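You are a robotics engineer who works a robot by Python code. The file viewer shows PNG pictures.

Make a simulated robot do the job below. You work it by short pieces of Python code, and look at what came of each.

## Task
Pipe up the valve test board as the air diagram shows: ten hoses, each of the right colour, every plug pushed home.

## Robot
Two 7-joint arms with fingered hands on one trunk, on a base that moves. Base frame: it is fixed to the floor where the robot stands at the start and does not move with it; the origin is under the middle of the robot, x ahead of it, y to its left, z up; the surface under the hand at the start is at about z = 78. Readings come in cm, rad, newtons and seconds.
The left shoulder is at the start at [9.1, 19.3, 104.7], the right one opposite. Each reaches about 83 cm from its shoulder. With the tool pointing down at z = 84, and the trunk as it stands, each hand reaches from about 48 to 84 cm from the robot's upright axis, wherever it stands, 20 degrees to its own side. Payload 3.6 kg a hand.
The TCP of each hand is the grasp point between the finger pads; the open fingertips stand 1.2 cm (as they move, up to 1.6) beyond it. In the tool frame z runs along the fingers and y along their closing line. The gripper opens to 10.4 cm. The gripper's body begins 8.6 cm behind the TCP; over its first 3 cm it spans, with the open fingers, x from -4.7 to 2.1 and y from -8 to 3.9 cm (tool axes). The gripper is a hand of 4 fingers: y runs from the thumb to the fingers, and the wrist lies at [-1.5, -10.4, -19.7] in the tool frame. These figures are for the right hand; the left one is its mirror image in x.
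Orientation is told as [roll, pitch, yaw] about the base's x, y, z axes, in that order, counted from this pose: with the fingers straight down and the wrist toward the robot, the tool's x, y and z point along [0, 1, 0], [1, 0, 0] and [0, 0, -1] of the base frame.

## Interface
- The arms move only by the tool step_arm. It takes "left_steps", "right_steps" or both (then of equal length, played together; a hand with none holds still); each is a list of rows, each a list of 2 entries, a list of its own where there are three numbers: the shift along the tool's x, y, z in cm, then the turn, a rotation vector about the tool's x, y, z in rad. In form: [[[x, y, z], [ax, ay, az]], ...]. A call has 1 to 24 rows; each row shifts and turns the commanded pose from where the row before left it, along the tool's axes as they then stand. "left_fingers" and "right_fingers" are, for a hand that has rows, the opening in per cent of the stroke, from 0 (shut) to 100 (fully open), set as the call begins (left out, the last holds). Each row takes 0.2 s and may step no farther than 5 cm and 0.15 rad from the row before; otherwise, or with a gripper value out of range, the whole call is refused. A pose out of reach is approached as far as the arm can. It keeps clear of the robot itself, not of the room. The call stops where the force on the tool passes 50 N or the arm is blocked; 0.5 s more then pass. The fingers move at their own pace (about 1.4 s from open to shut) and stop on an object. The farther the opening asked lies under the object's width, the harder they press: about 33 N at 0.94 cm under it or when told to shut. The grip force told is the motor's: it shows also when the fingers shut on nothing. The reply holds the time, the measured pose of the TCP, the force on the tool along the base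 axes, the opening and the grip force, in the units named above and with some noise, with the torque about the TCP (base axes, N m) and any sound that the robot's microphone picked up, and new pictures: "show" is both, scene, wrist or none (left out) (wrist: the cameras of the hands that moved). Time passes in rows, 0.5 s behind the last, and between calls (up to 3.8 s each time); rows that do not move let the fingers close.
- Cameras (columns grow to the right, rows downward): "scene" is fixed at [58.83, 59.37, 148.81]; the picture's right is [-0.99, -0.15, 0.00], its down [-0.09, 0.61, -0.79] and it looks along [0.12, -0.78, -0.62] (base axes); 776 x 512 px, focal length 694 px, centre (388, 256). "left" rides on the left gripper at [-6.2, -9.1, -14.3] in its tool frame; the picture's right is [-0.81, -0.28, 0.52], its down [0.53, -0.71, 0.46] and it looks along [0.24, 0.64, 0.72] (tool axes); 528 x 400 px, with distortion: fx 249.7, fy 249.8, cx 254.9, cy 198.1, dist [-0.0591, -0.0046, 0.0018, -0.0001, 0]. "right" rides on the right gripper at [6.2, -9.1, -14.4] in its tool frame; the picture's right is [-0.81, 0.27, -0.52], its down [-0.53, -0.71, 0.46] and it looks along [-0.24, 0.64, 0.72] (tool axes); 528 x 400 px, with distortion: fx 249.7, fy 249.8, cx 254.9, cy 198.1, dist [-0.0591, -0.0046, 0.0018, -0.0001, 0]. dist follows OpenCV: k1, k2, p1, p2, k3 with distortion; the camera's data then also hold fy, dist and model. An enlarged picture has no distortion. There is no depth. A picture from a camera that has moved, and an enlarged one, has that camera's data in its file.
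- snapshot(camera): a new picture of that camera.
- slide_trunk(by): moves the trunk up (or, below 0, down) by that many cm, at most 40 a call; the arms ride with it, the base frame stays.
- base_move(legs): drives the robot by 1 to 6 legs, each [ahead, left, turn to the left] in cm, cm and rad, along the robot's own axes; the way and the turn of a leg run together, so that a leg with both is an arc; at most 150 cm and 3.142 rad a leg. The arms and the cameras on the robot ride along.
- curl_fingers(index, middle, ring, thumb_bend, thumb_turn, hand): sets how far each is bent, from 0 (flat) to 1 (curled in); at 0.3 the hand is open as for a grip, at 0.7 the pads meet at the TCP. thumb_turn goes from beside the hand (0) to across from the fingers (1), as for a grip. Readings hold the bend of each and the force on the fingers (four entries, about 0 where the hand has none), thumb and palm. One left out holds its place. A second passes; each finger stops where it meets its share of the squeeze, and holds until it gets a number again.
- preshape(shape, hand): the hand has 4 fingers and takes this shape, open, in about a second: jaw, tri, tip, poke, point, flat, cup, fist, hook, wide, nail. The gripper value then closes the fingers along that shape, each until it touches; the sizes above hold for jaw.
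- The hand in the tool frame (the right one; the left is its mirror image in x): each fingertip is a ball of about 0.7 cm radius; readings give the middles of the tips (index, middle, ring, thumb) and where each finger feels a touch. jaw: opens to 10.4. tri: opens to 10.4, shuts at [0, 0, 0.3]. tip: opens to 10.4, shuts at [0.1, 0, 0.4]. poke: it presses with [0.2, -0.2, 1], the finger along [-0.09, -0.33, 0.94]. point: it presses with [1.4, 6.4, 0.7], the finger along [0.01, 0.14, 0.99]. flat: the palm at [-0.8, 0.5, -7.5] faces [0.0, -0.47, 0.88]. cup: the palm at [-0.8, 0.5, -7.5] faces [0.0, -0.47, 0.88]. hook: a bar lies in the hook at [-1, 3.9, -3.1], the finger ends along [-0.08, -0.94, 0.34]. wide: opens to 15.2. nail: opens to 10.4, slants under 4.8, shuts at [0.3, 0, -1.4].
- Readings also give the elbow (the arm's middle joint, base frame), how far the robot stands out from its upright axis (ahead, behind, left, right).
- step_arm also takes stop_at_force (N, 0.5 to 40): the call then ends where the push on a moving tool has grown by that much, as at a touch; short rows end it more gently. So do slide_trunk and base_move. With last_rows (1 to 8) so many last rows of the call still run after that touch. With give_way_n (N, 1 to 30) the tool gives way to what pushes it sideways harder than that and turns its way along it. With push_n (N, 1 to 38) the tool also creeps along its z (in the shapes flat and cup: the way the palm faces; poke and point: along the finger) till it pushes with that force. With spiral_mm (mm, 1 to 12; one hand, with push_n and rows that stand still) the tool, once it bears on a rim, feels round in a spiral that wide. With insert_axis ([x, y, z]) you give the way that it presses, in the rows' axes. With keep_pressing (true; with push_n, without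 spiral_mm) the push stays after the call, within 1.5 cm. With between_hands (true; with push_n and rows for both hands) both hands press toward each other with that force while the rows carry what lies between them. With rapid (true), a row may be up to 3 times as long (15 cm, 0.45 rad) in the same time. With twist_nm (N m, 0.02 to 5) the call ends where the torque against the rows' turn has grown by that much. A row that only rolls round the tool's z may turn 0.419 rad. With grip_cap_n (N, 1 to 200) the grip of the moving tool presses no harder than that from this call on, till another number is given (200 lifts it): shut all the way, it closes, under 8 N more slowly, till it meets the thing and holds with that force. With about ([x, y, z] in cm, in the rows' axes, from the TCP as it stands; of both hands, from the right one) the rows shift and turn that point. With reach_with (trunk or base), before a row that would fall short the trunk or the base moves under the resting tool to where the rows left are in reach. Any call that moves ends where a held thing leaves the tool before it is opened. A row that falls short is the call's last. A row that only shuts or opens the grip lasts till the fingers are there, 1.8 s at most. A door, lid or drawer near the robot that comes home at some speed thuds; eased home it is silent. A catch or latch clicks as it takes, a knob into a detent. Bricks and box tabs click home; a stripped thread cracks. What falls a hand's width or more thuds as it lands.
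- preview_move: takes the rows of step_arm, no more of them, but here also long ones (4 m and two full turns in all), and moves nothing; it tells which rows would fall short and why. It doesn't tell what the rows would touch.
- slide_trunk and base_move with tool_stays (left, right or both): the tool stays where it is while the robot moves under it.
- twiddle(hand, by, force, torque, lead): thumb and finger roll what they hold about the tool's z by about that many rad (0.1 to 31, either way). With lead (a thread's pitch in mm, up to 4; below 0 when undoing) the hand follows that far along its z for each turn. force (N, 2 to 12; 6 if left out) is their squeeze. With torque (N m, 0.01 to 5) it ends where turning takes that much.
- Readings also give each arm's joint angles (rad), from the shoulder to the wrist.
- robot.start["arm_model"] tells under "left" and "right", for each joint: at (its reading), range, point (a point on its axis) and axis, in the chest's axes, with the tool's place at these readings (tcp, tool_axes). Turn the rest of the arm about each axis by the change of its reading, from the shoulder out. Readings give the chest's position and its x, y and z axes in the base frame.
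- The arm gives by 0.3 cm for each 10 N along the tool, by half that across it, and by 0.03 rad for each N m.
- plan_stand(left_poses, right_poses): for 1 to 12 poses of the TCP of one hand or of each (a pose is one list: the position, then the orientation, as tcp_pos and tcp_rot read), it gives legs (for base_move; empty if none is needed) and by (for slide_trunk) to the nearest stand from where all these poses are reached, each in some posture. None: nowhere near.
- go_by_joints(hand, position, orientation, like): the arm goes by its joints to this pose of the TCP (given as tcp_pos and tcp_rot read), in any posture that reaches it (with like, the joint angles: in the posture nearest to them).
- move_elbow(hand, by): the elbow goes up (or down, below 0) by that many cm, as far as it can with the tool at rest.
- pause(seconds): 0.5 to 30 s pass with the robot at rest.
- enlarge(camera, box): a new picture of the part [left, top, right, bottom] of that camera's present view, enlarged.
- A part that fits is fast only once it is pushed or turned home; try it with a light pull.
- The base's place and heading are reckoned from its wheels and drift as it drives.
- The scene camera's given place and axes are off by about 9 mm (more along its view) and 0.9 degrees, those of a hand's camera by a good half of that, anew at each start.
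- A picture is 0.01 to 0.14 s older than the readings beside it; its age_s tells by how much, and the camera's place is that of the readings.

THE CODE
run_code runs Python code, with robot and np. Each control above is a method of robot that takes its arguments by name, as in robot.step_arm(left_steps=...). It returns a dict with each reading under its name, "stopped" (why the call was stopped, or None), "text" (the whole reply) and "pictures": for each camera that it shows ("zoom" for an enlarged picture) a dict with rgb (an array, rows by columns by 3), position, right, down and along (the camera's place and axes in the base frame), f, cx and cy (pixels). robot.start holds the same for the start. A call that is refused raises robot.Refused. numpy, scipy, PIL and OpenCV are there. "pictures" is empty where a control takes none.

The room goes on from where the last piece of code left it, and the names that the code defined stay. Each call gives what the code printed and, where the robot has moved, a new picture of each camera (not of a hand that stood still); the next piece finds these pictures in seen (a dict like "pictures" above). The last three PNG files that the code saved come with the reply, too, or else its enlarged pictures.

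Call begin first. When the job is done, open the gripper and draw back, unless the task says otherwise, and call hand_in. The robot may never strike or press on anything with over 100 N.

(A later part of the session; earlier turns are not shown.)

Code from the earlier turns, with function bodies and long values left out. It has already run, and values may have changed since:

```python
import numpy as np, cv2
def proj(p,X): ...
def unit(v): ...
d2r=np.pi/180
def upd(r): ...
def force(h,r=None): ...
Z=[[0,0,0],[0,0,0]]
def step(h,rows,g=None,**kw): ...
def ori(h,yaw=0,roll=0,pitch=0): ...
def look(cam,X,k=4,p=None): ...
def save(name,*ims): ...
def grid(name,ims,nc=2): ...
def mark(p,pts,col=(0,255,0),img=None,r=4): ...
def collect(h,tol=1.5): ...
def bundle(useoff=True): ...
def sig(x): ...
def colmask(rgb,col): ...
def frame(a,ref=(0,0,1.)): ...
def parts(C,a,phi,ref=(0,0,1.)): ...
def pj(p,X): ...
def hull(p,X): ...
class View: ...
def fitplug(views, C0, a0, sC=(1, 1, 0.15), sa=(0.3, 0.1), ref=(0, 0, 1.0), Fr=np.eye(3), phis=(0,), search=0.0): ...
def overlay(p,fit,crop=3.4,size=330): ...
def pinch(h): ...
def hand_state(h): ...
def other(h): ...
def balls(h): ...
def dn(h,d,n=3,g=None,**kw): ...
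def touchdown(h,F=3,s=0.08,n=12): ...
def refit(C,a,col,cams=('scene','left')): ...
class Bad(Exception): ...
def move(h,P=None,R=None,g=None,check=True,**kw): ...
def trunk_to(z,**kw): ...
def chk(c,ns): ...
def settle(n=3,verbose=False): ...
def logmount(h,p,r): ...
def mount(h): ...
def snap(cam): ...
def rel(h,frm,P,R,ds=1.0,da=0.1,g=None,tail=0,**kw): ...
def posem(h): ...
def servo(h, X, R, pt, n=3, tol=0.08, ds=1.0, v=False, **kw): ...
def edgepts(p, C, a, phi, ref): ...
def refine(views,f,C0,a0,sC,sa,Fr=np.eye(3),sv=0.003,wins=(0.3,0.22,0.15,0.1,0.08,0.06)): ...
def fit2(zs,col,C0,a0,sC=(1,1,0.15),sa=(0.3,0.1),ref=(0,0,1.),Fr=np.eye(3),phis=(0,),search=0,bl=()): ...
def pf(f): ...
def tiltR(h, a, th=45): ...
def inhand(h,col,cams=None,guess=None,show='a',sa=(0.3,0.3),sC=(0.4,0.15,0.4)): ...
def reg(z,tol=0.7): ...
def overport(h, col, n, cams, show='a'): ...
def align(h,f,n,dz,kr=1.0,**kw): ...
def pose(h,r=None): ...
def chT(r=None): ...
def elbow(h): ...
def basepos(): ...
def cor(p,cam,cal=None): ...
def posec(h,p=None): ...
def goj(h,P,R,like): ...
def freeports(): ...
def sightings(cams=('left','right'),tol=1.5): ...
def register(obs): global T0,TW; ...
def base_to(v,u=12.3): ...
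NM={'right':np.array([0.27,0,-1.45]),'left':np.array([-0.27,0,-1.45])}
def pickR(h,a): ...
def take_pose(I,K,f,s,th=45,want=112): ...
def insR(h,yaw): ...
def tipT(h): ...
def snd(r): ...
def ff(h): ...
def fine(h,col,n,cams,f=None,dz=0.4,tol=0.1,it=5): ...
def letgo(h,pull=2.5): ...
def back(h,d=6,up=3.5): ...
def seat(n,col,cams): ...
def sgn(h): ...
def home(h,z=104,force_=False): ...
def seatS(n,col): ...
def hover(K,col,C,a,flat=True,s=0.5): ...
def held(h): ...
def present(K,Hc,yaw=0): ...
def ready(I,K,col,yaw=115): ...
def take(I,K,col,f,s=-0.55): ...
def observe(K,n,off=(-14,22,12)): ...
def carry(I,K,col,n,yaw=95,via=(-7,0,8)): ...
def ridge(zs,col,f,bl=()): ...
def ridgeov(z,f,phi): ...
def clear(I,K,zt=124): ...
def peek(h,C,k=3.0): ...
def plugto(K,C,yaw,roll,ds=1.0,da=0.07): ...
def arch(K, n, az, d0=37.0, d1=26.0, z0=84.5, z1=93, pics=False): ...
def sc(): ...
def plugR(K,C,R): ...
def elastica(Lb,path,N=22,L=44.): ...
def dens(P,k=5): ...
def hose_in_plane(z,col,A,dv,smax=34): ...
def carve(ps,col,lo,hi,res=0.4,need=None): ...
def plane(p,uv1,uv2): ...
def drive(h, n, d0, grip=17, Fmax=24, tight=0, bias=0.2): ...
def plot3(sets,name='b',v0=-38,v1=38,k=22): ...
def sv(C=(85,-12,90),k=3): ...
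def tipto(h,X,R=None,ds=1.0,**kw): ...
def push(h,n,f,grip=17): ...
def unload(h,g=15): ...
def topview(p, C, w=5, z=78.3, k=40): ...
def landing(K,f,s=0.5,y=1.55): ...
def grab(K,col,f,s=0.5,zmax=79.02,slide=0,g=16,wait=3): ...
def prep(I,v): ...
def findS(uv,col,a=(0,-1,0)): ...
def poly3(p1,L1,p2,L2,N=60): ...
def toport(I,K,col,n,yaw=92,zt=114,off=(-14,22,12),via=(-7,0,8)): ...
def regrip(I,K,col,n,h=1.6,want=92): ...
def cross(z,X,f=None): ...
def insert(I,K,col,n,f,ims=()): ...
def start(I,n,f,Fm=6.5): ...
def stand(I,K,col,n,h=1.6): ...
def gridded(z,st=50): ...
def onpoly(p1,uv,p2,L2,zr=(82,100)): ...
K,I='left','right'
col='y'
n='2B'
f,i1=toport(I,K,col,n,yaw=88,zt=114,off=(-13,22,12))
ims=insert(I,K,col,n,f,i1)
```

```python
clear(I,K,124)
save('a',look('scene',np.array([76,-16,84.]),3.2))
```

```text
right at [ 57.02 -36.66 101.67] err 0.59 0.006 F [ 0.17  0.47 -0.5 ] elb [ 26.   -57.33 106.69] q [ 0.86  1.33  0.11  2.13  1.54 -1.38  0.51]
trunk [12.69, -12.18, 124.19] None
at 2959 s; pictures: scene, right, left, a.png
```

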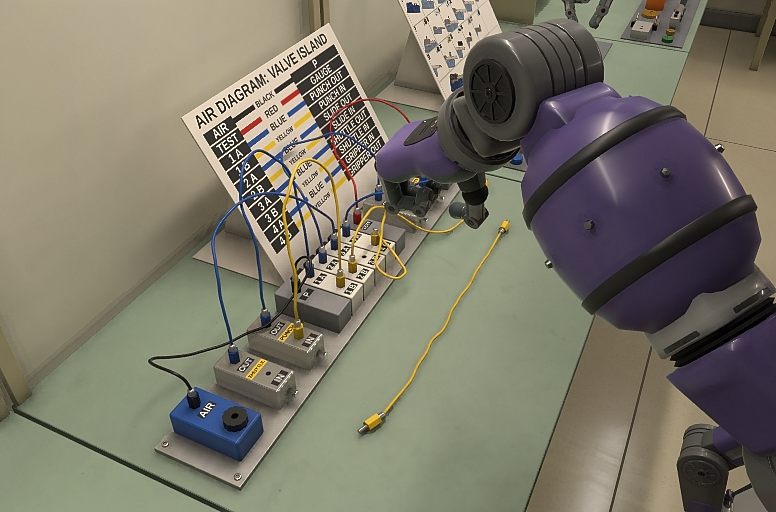

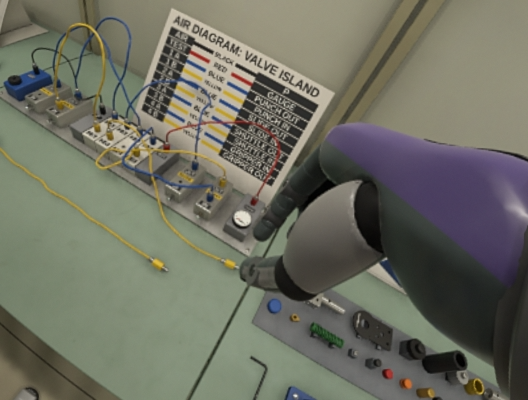

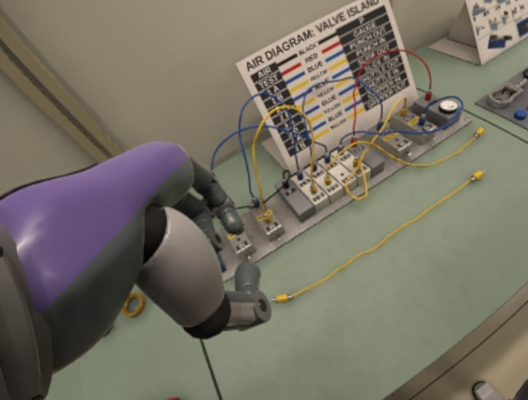

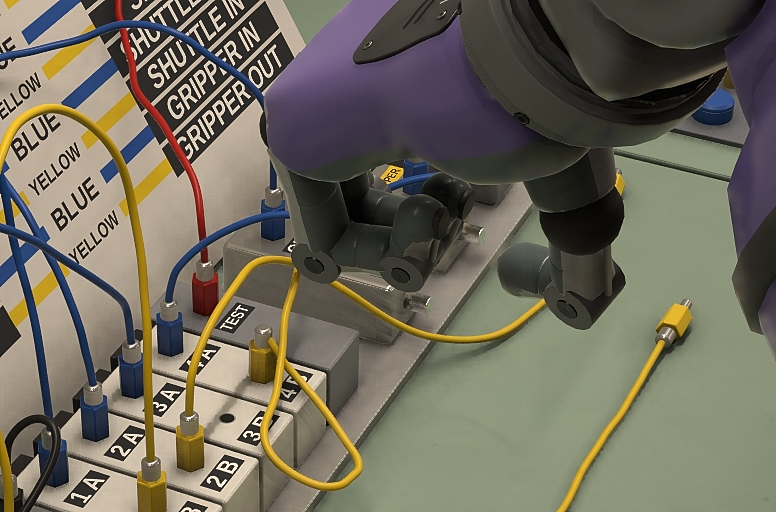

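```python
K,I='right','left';col='y'
upd(robot.preshape(shape='tip',hand=I));step(I,[Z],g=20)
move(I,[52,14,103],ori(I,40,-15,0),quiet=True)
C=np.array([76,-17,85.])
zS=look('scene',C,3.4);zR=look('right',C,2.0);zL=look('left',C,3)
save('a',gridded(zS));save('b',gridded(zR),gridded(zL))
ps=[zS,zR,zL]
plot3({c:carve(ps,c,(69,-36,78),(90,6,102),0.35) for c in 'yb'},'c',-38,8)
```

```text
at 2964 s; pictures: scene, left, a.png, b.png, c.png
```

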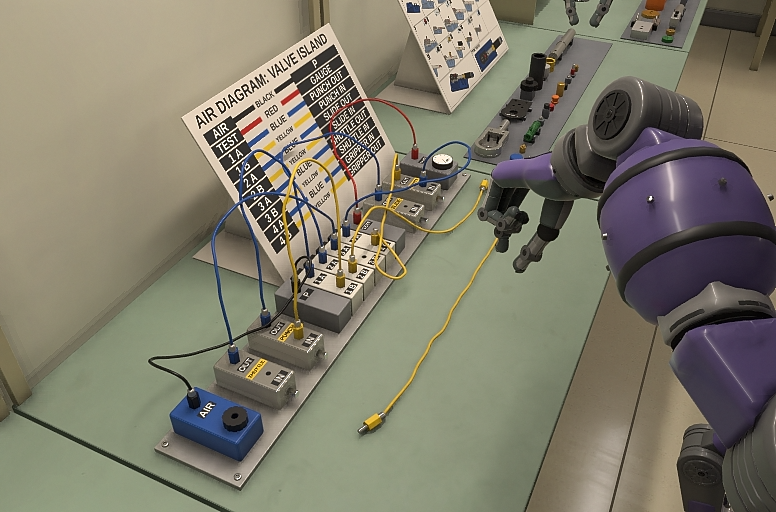

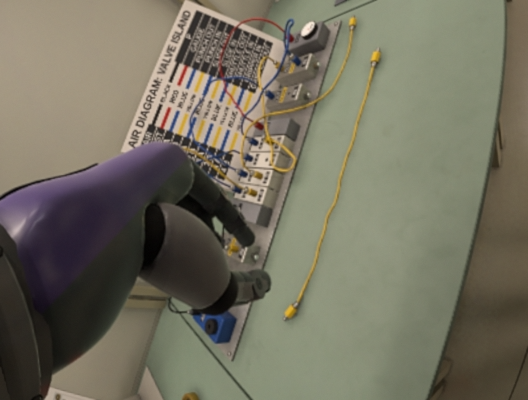

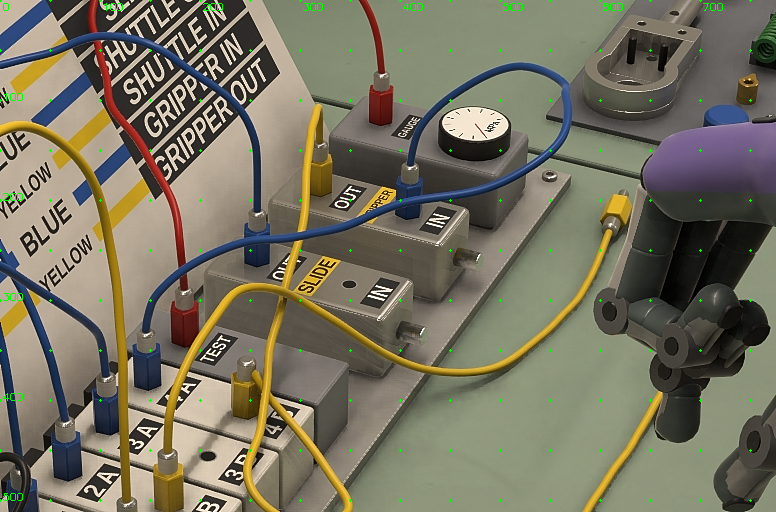

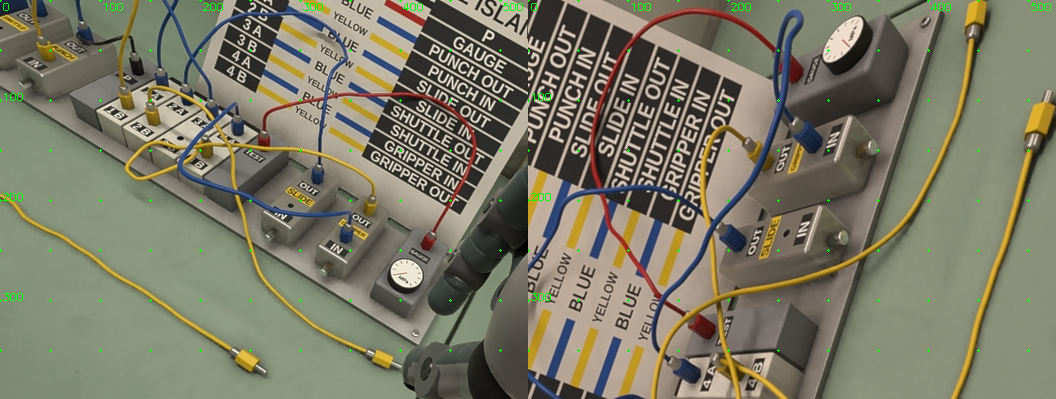

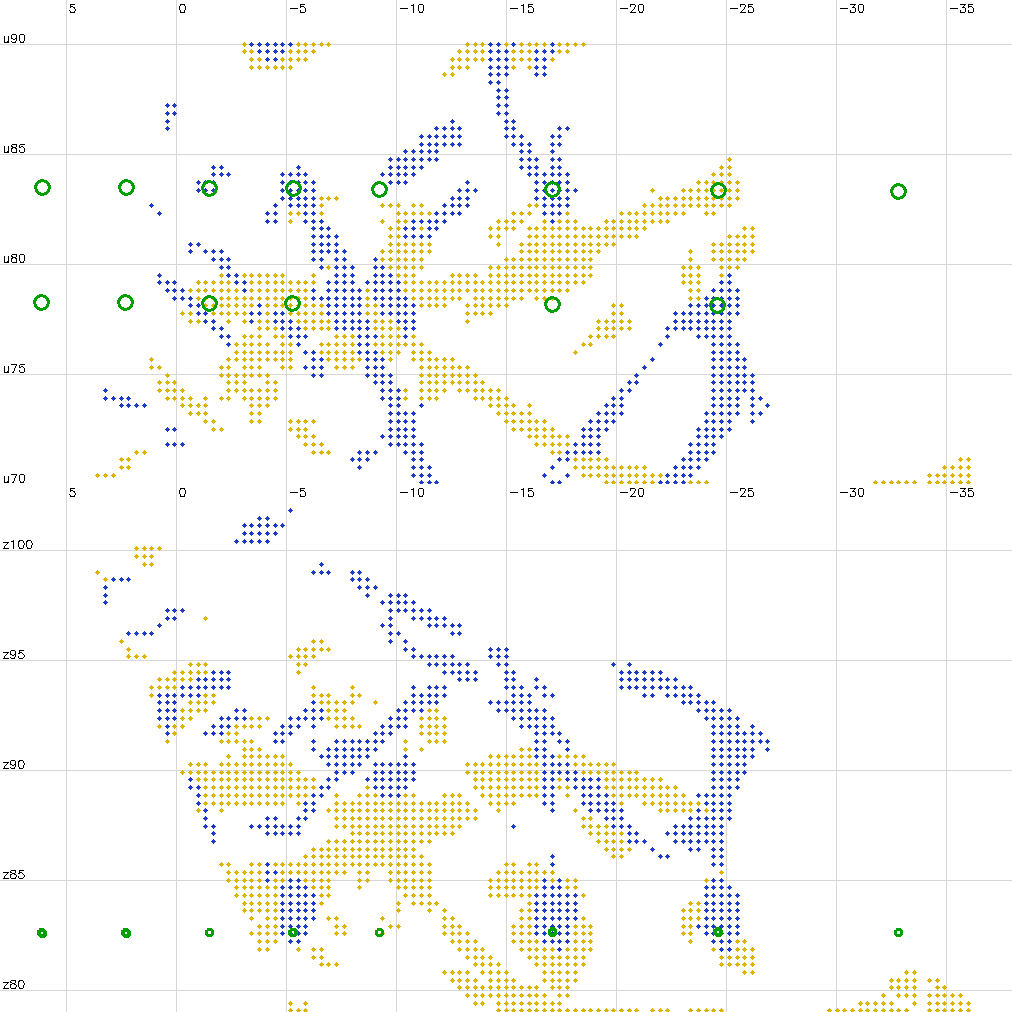

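```python
LS=[(148,330),(155,290),(190,260),(250,242),(330,232),(400,205),(480,190),(540,160),(565,120),(566,88),(540,68),(500,68),(450,92),(420,128),(412,160)]
LR=[(238,112),(235,103),(220,118),(195,138),(180,162),(190,182),(225,190),(260,203),(290,214),(330,215),(348,214),(348,224)]
X=poly3(zS,LS,zR,LR,40);print(np.round(X[::3],1))
BL=X
save('a',mark(zL,X[::2]))
```

```text
[[ 83.5  -5.5  85.7]
 [ 82.5  -6.2  88.1]
 [ 80.6  -7.3  89.6]
 [ 78.1  -8.2  90.4]
 [ 75.6  -8.9  91.1]
 [ 73.6 -10.   92.3]
 [ 71.4 -10.9  93.1]
 [ 69.  -12.1  93.6]
 [ 67.5 -13.9  94.5]
 [ 67.9 -15.2  93.7]
 [ 67.7 -17.6  95.1]
 [ 68.3 -18.9  94.4]
 [ 68.8 -20.6  94.4]
 [ 69.9 -22.1  93.8]
 [ 71.2 -23.4  93.4]
 [ 72.7 -24.7  92.5]
 [ 75.6 -25.5  90.3]
 [ 77.4 -24.8  87.9]]
at 2964 s; pictures: a.png
```

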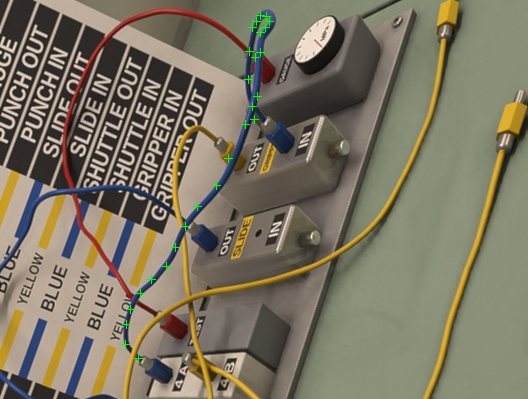

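```python
h='left';H=np.array([67.7,-16.5,94.5]);R=ori(h,10,0,-45);print(R)
step(h,[Z],g=28)
trunk_to(119,tool_stays='both')
move(h,H-7*R[:,2]+[0,8,0],R,ds=2,quiet=True)
move(h,H-3*R[:,2],R,ds=1.5,stop_at_force=2.5)
save('a',mark(look(h,H,2.5),BL[14:36:2]),mark(look('right',H,3.5),BL[14:36:2]),sv(H,5))
```

```text
[[ 0.17  0.7   0.7 ]
 [ 0.98 -0.12 -0.12]
 [ 0.    0.71 -0.71]]
trunk [13.7, -12.4, 120.77] None
Traceback (most recent call last):
  File "code253", line 4, in <module>
    move(h,H-7*R[:,2]+[0,8,0],R,ds=2,quiet=True)
    ~~~~^^^^^^^^^^^^^^^^^^^^^^^^^^^^^^^^^^^^^^^^
Bad: reach left [62.83 -7.64 99.45]: left hand would fall short: row 1, 2, 3, 4, 5, 6, 7, 8 (row 1: joint 4 at its end (1 is at the shoulder); short by 2.0 cm and 0.087 rad; another posture of the arm reaches the last pose; with reach_with the robot looks for a place from which the rows are in reach)
left fingertips at the last pose, as now bent (base frame): [[59.5, -26.8, 100.7], [55.0, -23.6, 102.5], [55.1, -21.8, 102.8], [56.6, -25.3, 97.6]]
at 2966 s; pictures: scene, left
```

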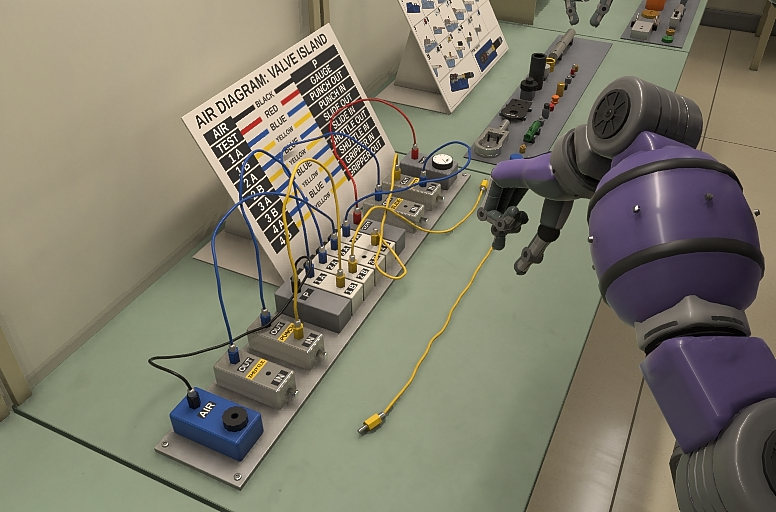

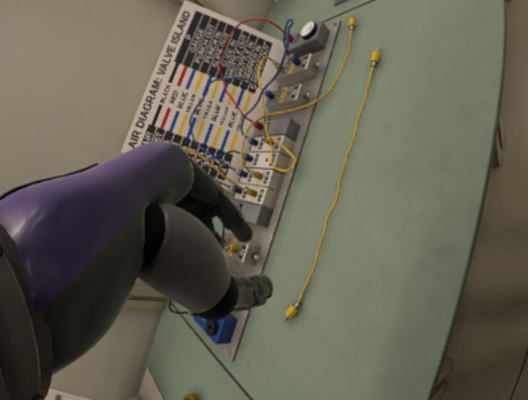

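```python
move(h,[62,10,102],None,ds=2,quiet=True)
R=ori(h,22,0,-35)
move(h,H-7*R[:,2]+[1,8,0],R,ds=2)
move(h,H-3*R[:,2],R,ds=1.5,stop_at_force=2.5)
save('a',mark(look(h,H,2.5),BL[14:36:2]),mark(look('right',H,3.5),BL[14:36:2]),sv(H,5))
```

```text
left at [ 64.74  -7.1  100.21] err 0.27 0.003 F [-0.38 -0.12 -0.2 ] elb [34.21 22.65 95.06] q [ 0.94  0.42 -0.72  2.23  0.05 -1.16  0.63]
left at [ 66.23 -15.72  97.1 ] err 0.23 0.003 F [-0.08 -0.76 -1.  ] elb [35.5  14.71 93.88] q [ 0.96  0.18 -0.86  1.99 -0.17 -1.11  0.66]
at 2974 s; pictures: scene, left, a.png
```

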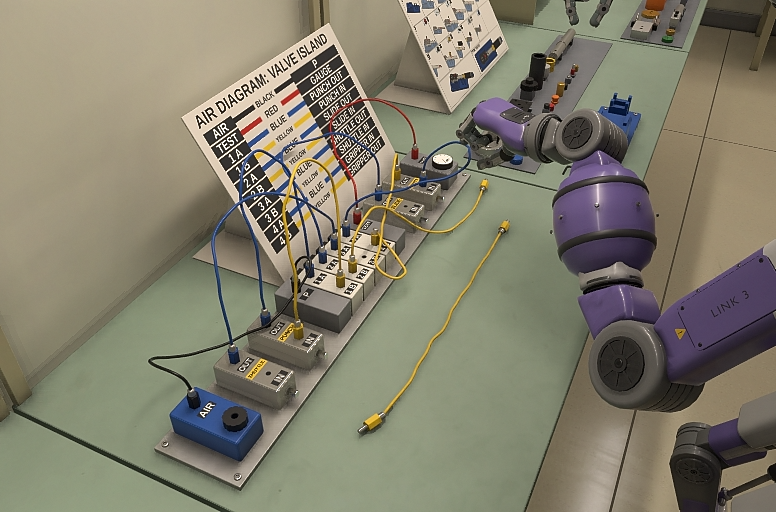

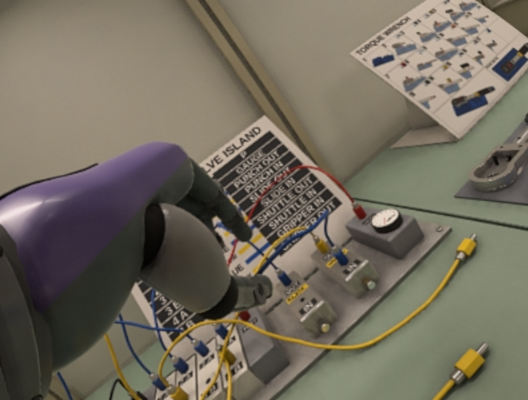

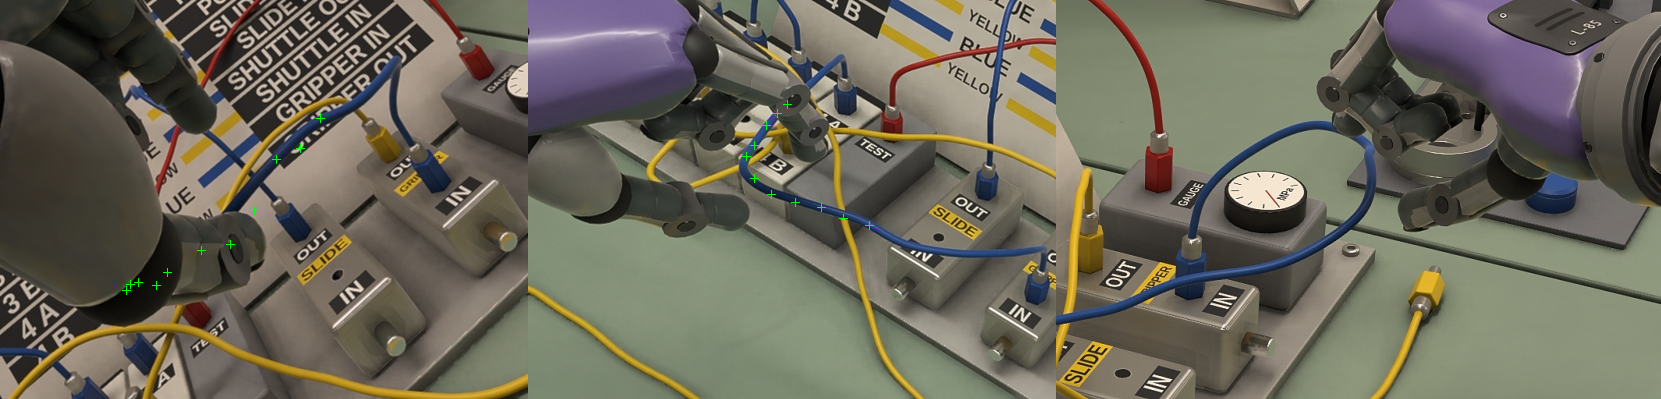

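```python
move(h,H+[0.1,0,0.15]+1.15*R[:,2],R,ds=0.8,stop_at_force=2.5)
step(h,[Z]*8,g=0,grip_cap_n=3);hand_state(h)
ims=[snap(h)]
cd=unit([-5.3,-19.3,0]);pb=np.array([0.965,-0.265,0]);c0=np.array([80.7,-15,85.5])
for ang,al,rad in ((55,4,15.0),(75,3,15.0),(95,2.5,15.0),(115,2,14.7),(135,2,14.3)):
    Hn=c0+al*cd+rad*(-np.cos(ang*d2r)*pb+np.sin(ang*d2r)*np.array([0,0,1.]))
    r=move(h,Hn+1.15*R[:,2],R,ds=0.8,stop_at_force=2.5)
    if ang in (75,135) or r['stopped']: ims.append(snap(h))
    if r['stopped']: break
save('a',*ims);save('b',look('right',np.array([84,-17,93.]),2.2),sv((84,-17,93),3))
```

```text
left at [ 68.52 -16.78  93.58] err 0.17 0.003 F [0.48 0.15 0.4 ] elb [35.33 14.22 93.58] q [ 0.96  0.15 -0.88  1.84 -0.21 -0.98  0.71]
left pinch [ 68.52 -16.91  93.15] w 0.0 gf 3.1 ff [0.0, 0.1, 0.0, 0.0, 0.1, 0.0] F [-0.1  -0.02  0.04] tips [-0.24, 0.39, 0.46] [0.01, -0.77, 0.34]
left at [ 72.04 -16.8   96.82] err 0.10 0.003 F [-0.5   0.27  0.9 ] elb [38.41 13.27 95.81] q [ 1.08  0.12 -0.84  1.76 -0.11 -0.99  0.66]
left at [ 76.63 -17.26  99.12] err 0.22 0.006 F [0.  0.  0.4] elb [41.73 12.11 98.7 ] q [ 1.22  0.08 -0.83  1.58 -0.01 -0.95  0.63]
left at [ 81.88 -18.17  99.39] err 0.20 0.002 F [ 0.37  0.84 -0.1 ] elb [ 44.02   9.62 101.83] q [ 1.33  0.01 -0.81  1.3   0.04 -0.79  0.59]
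left at [ 86.96 -18.45  98.01] err 0.44 0.002 F [ 0.33 -0.74  0.4 ] elb [ 46.55   8.02 106.4 ] q [ 1.51 -0.04 -0.95  0.94  0.12 -0.57  0.7 ]
Traceback (most recent call last):
  File "code255", line 7, in <module>
    r=move(h,Hn+1.15*R[:,2],R,ds=0.8,stop_at_force=2.5)
Bad: reach left [ 90.54 -19.86  94.67]: left hand would fall short: row 8 (row 8: the arm is stretched; short by 0.6 cm and 0.0 rad; the last pose is in reach with the trunk moved by -5.0 cm; with reach_with the robot looks for a place from which the rows are in reach)
left fingertips at the last pose, as now bent (base frame): [[81.1, -46.3, 94.5], [78.7, -43.1, 98.7], [79.3, -41.4, 99.2], [80.5, -45.5, 93.9]]
at 2989 s; pictures: scene, left
```

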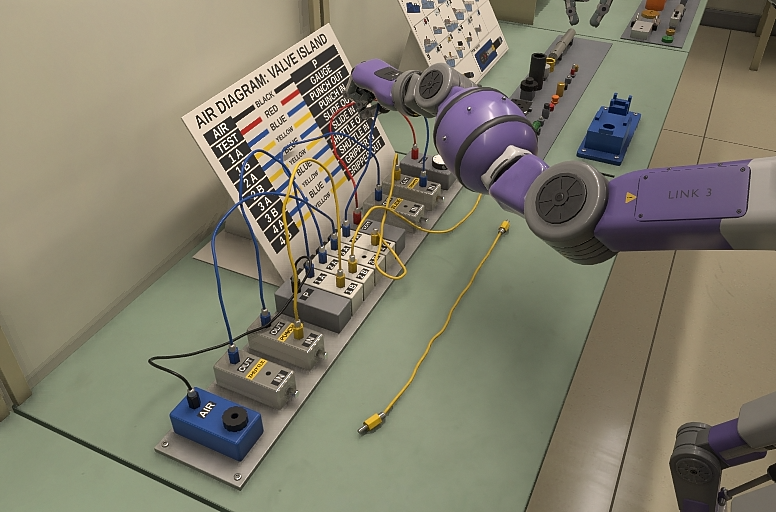

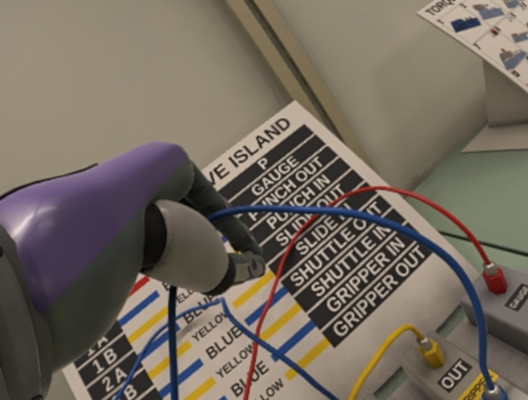

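```python
trunk_to(114,tool_stays='both')
R2=ori(h,22,0,-48)
r=move(h,[90.5,-19.3,96.5],R2,ds=0.8,stop_at_force=2.5)
if not r['stopped']: r=move(h,[93,-20,95],R2,ds=0.8,stop_at_force=2.5)
upd(robot.pause(seconds=3));print(force(h))
save('b',look('right',np.array([84,-17,93.]),2.2),sv((84,-17,93),3))
```

```text
trunk [15.24, -12.82, 114.23] None
left at [ 90.42 -19.21  96.28] err 0.25 0.006 F [-0.4   0.61 -0.2 ] elb [47.95  7.34 99.83] q [ 1.61 -0.07 -0.91  0.89 -0.2  -0.41  0.94]
left at [ 93.18 -20.09  95.03] err 0.20 0.005 F [ 0.67  0.2  -0.2 ] elb [ 48.04   2.57 103.06] q [ 1.7  -0.23 -0.78  0.48 -0.5  -0.17  1.12]
[-0.01 -0.09  0.06]
at 2997 s; pictures: scene, left, b.png
```

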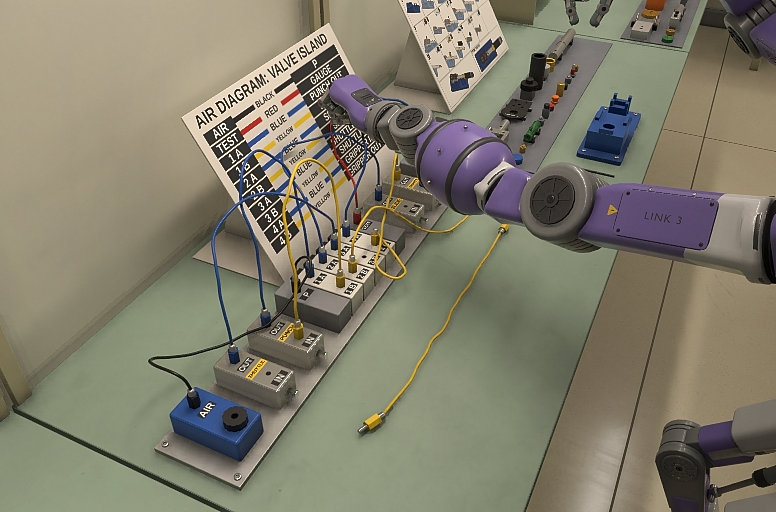

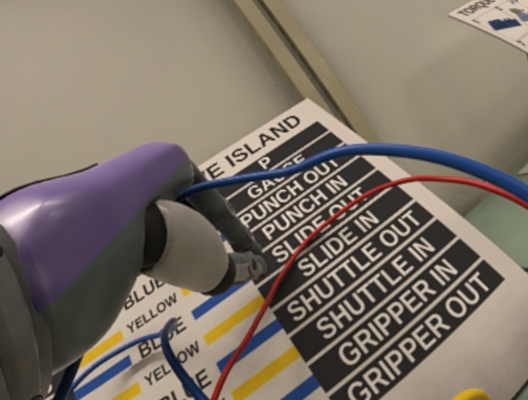

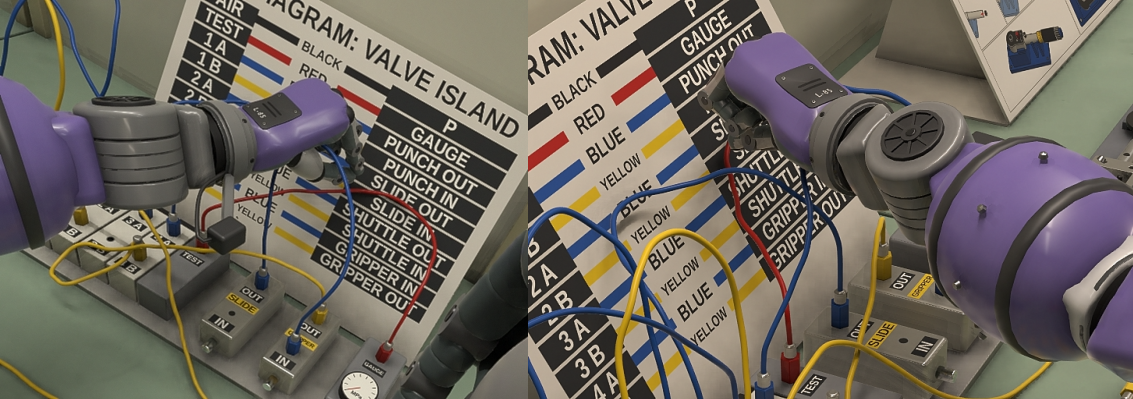

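```python
step(h,[Z]*4,g=50)
P,Rr=pose(h);ims=[]
r=move(h,P-6*Rr[:,2]+[0,0,1],Rr,ds=1.0,stop_at_force=2.5);ims.append(snap(h))
if not r['stopped']: r=move(h,P-12*Rr[:,2]+[0,0,3],Rr,ds=1.0,stop_at_force=2.5);ims.append(snap(h))
save('a',*ims);save('b',look('right',np.array([82,-17,95.]),2.2),sv((82,-17,95),3))
```

```text
left at [ 89.02 -18.36 100.07] err 0.08 0.002 F [-0.43  0.39 -0.8 ] elb [ 49.44  11.76 102.86] q [ 1.75  0.08 -1.17  1.09 -0.1  -0.55  1.16]
STOP left stopped in row 7 (left hand): the force on the tool changed by as much as was asked; the commanded pose now lies on the row's line, as far along as the tool got
left at [ 85.95 -17.24 104.38] err 2.05 0.003 F [ 0.16  0.15 -2.4 ] elb [ 49.35  14.92 104.41] q [ 1.79  0.19 -1.19  1.34  0.02 -0.71  1.11]
at 3005 s; pictures: scene, left, a.png, b.png
```

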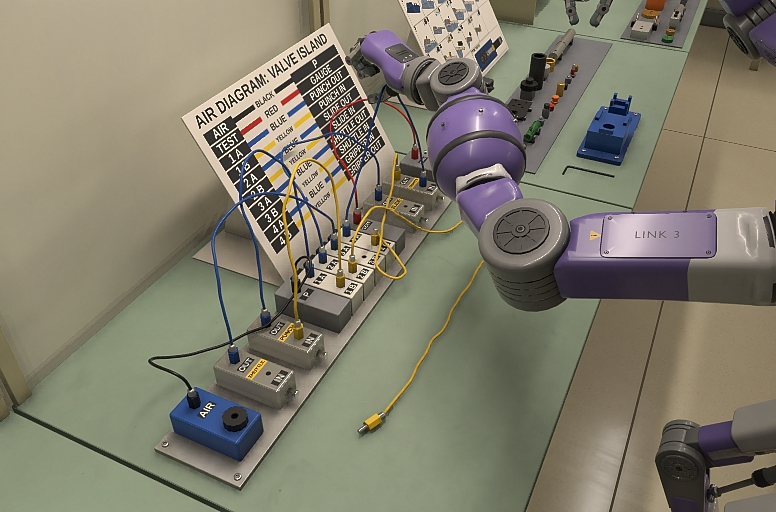

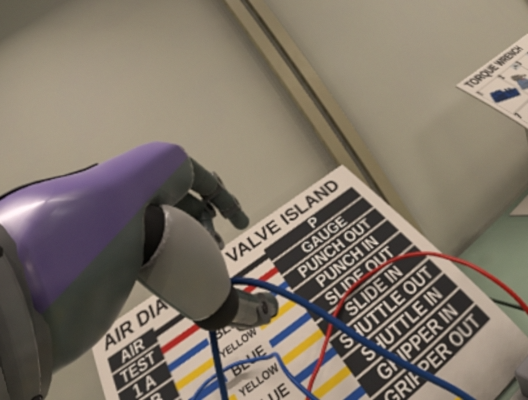

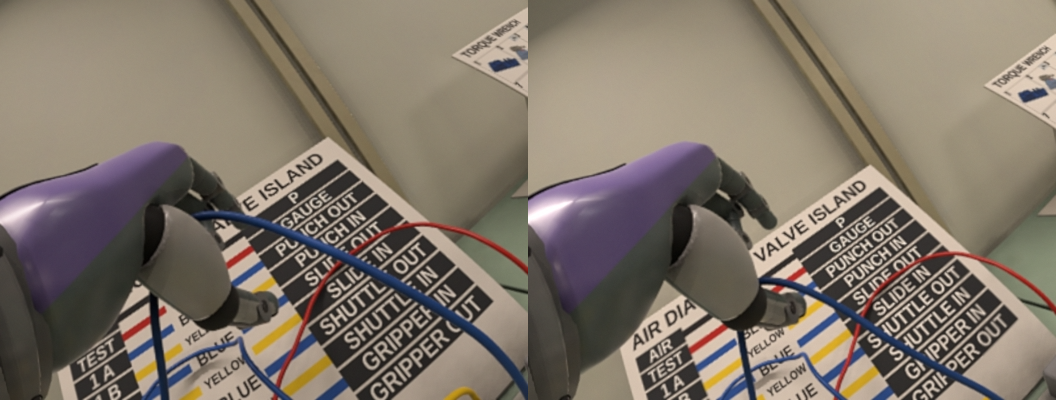

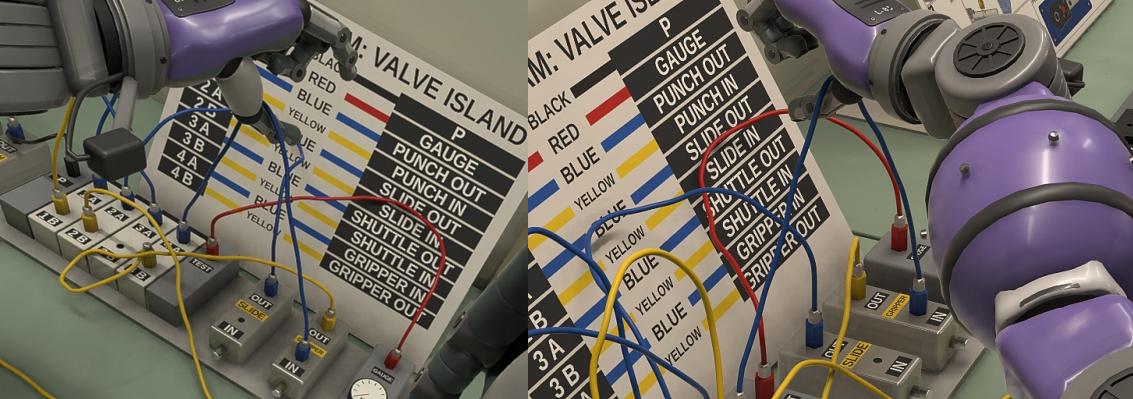

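```python
P,Rr=pose(h);ims=[]
r=move(h,P+[1.0,-0.3,-4],Rr,ds=1.0,stop_at_force=3);ims.append(snap(h))
P,Rr=pose(h)
r=move(h,P+[-5,1.5,-0.5],Rr,ds=1.0,stop_at_force=2);ims.append(snap(h))
if not r['stopped']: r=move(h,P+[-10,3,-1],Rr,ds=1.0,stop_at_force=2);ims.append(snap(h))
save('a',*ims);save('b',look('right',np.array([80,-17,95.]),2.2),sv((80,-17,95),3))
```

```text
left at [ 87.06 -17.64 100.58] err 0.25 0.004 F [-0.39  0.93  0.3 ] elb [ 49.01  13.6  102.04] q [ 1.72  0.15 -1.17  1.24 -0.09 -0.63  1.15]
left at [ 81.96 -15.96 100.05] err 0.21 0.003 F [-0.16 -0.15 -0.1 ] elb [ 47.66  17.62 100.35] q [ 1.65  0.28 -1.18  1.54 -0.11 -0.79  1.16]
left at [ 77.08 -14.85  99.61] err 0.21 0.003 F [0.01 0.32 0.  ] elb [46.29 20.39 98.63] q [ 1.59  0.37 -1.19  1.78 -0.14 -0.92  1.18]
at 3012 s; pictures: scene, left, a.png, b.png
```

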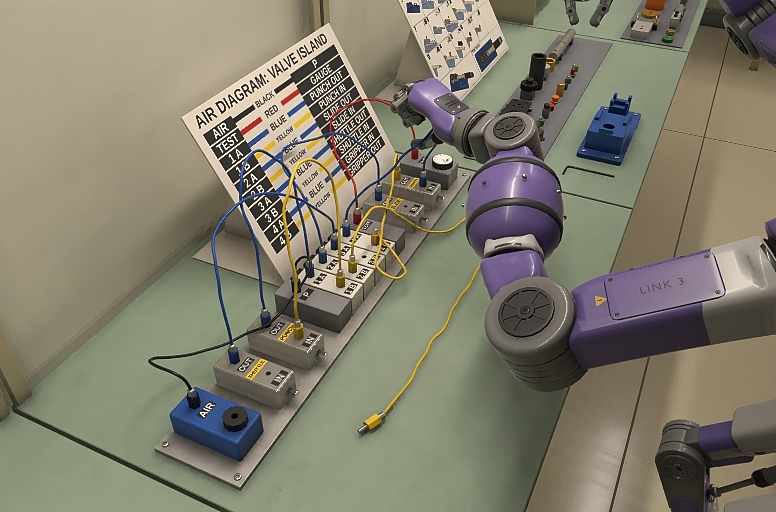

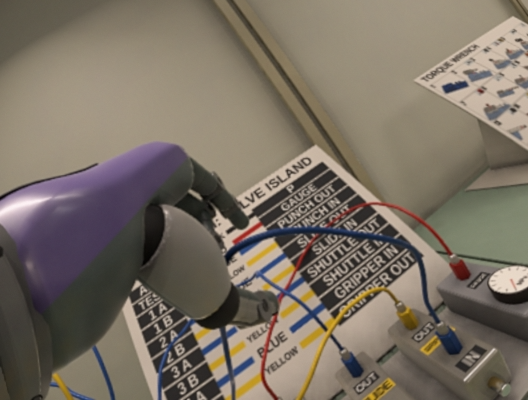

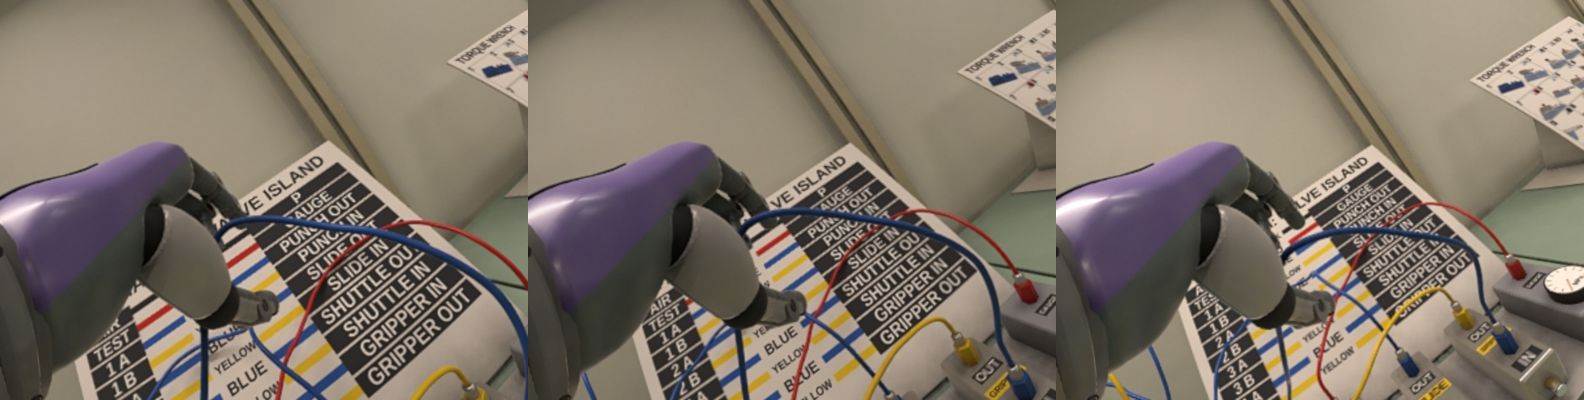

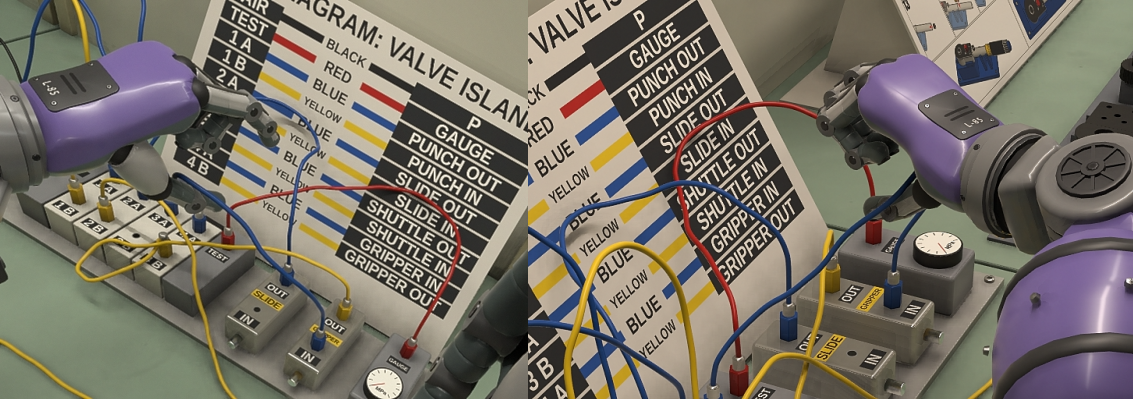

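```python
P,Rr=pose(h);ims=[]
r=move(h,P+[-5,1.5,-2],Rr,ds=1.0,stop_at_force=2);ims.append(snap(h))
if not r['stopped']: r=move(h,P+[-10,3,-4],ori(h,22,0,-42),ds=1.0,stop_at_force=2);ims.append(snap(h))
if not r['stopped']: r=move(h,P+[-14,4,-5],ori(h,25,0,-35),ds=1.0,stop_at_force=2);ims.append(snap(h))
save('a',*ims);save('b',look('right',np.array([76,-17,93.]),2.2),sv((76,-17,93),3))
```

```text
left at [ 72.1  -13.01  97.55] err 0.35 0.000 F [ 0.21 -0.35 -0.3 ] elb [43.82 23.04 96.83] q [ 1.48  0.46 -1.2   1.99 -0.22 -1.01  1.2 ]
left at [ 66.99 -12.    95.6 ] err 0.18 0.005 F [ 0.05 -0.51 -0.8 ] elb [42.55 24.72 96.32] q [ 1.44  0.51 -1.22  2.17 -0.15 -1.17  1.17]
left at [ 63.01 -10.99  94.53] err 0.18 0.004 F [-0.05  0.51 -0.8 ] elb [42.18 26.37 97.26] q [ 1.48  0.57 -1.23  2.29  0.03 -1.26  1.11]
at 3020 s; pictures: scene, left, a.png, b.png
```

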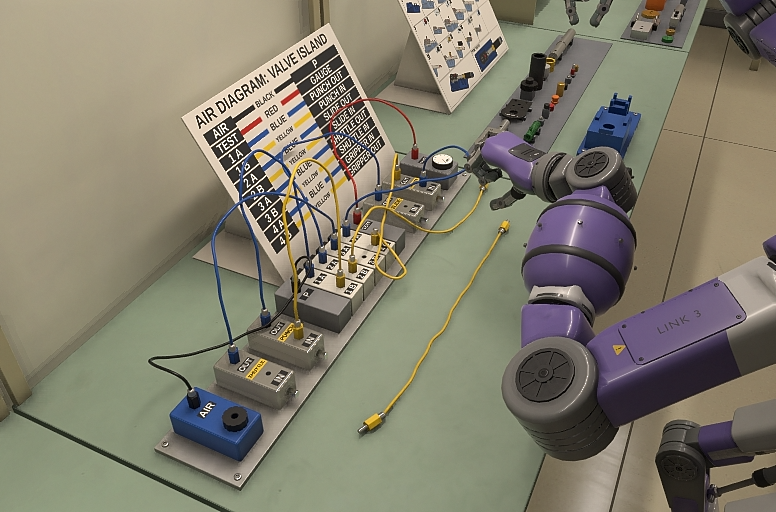

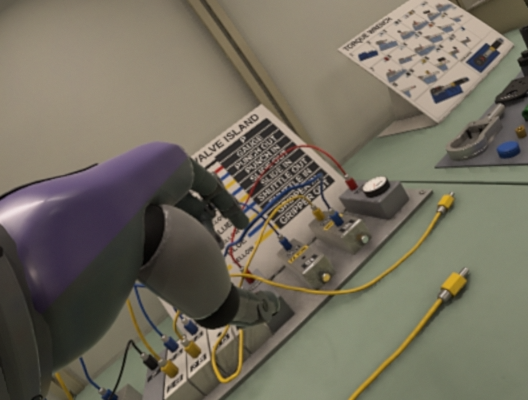

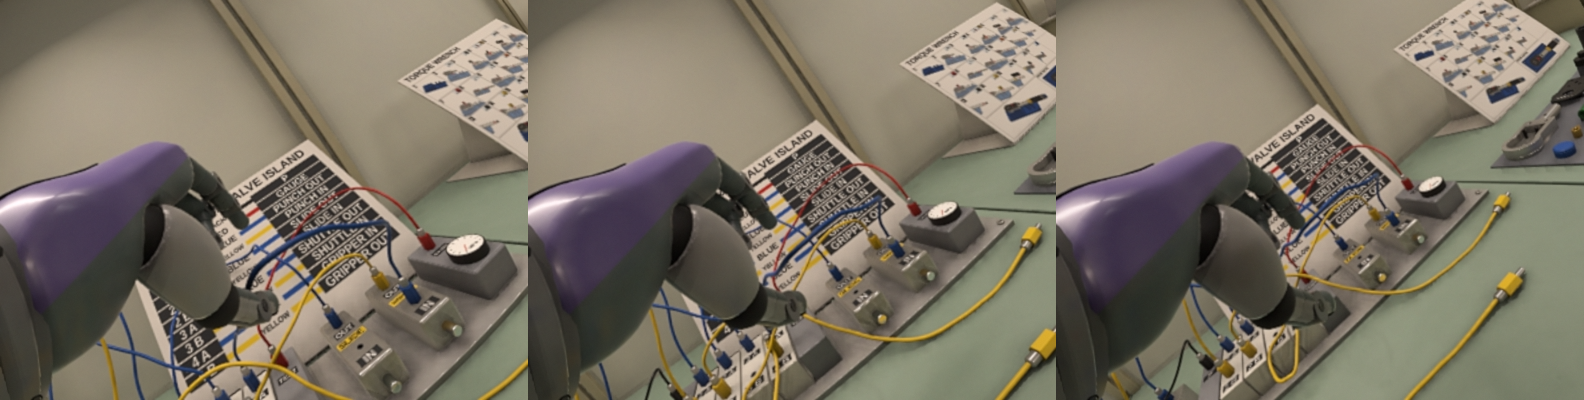

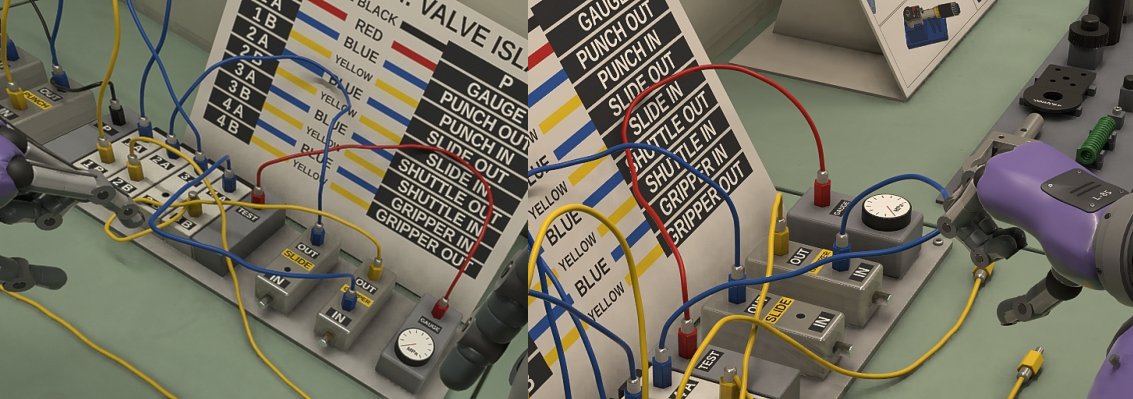

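```python
P,Rr=pose(I);move(I,P+[-2,8,4],ori(I,40,-10,-15),ds=2,quiet=True)
trunk_to(124,tool_stays='left')
prep(I,-18)
S=snap('scene');print(proj(S,[69.3,-33,78.6]))
g,im=findS((484,187),col,a=(0,-1,0))
f,i1=hover(K,col,g['C'],g['a'])
save('a',im,*i1,landing(K,f))
```

```text
trunk [12.56, -12.08, 124.24] None
[482.97 192.97]
scene C [ 70.   -35.63  78.6 ] a [ 0.14 -0.99 -0.  ] phi 0.00 inl [45.] off [0.]
right at [ 70.31 -37.38  80.62] err 0.34 0.005 F [ 0.04 -0.82  0.  ] elb [ 32.32 -46.61 103.6 ] q [ 0.9   0.73 -0.61  1.36  0.74 -0.88  0.21]
plug C [ 69.93 -35.4   78.6 ] a [ 0.14 -0.99 -0.01] phi -0.07 inl [53.] off [0.]
at 3035 s; pictures: scene, right, left, a.png
```

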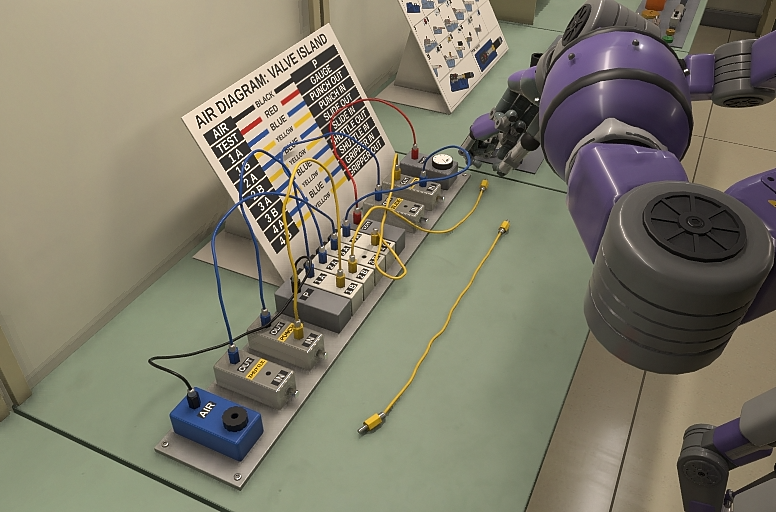

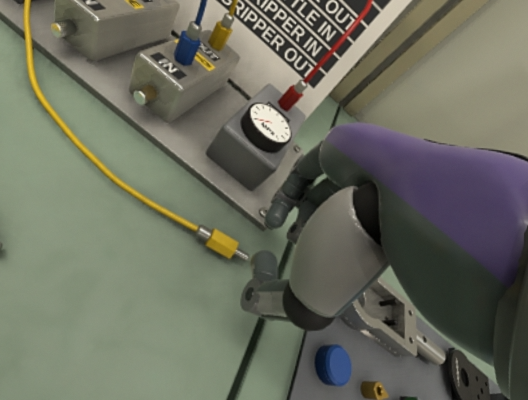

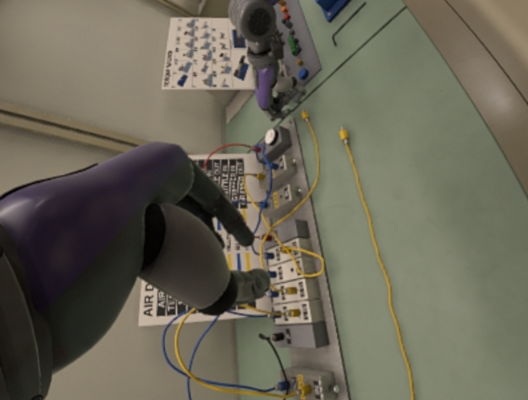

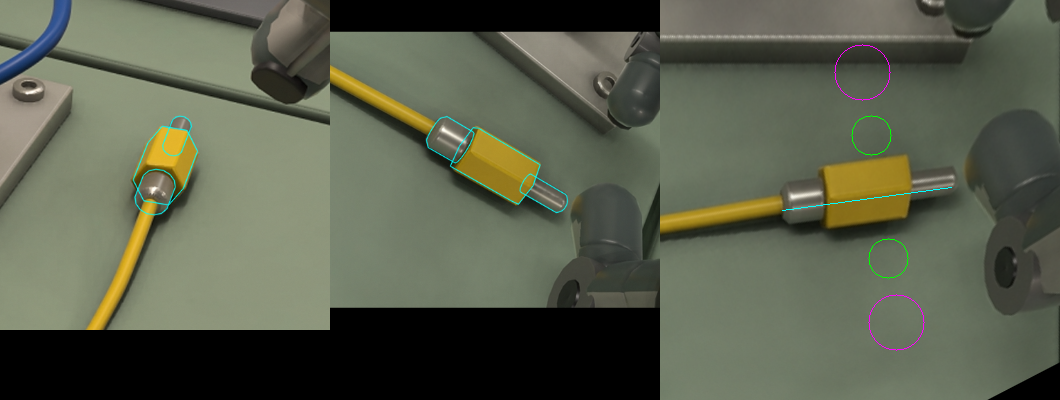

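```python
R=pickR(K,f['a']);G=f['C']+0.5*f['a'];step(K,[Z],g=15)
move(K,G+[-0.2,0,3.0]-R@NM[K],R,quiet=True,stop_at_force=3)
servo(K,G+[-0.15,0,0.75],R,NM[K],n=2,tol=0.12,stop_at_force=3);hand_state(K)
if pinch(K)[2]<79.7:
    f,i2=grab(K,col,dict(f,C=f['C']+[-0.15,0,0]),g=15)
    save('a',*i2)
```

```text
right pinch [ 69.81 -35.79  79.23] w 1.48 gf 0.1 ff [0.0, 0.1, 0.0, 0.0, 0.0, 0.0] F [ 0.01 -0.73  0.  ] tips [0.29, 1.48, -1.3] [0.32, -1.58, -1.47]
down [ 0.02 -0.08  0.23] closed [ 0.06 -0.04  0.15] z 78.75 (5.4, 5.1) None
held (3.6, 3.2) [0.29, 1.2, -1.44] [0.31, -1.3, -1.51]
inhand C [ 0.76 -0.09 -1.31] a [-1.    0.03 -0.05] theta -92.8 tip [-1.53 -0.03 -1.42] phi -0.49 [39.] [0.]
at 3052 s; pictures: scene, right, a.png
```

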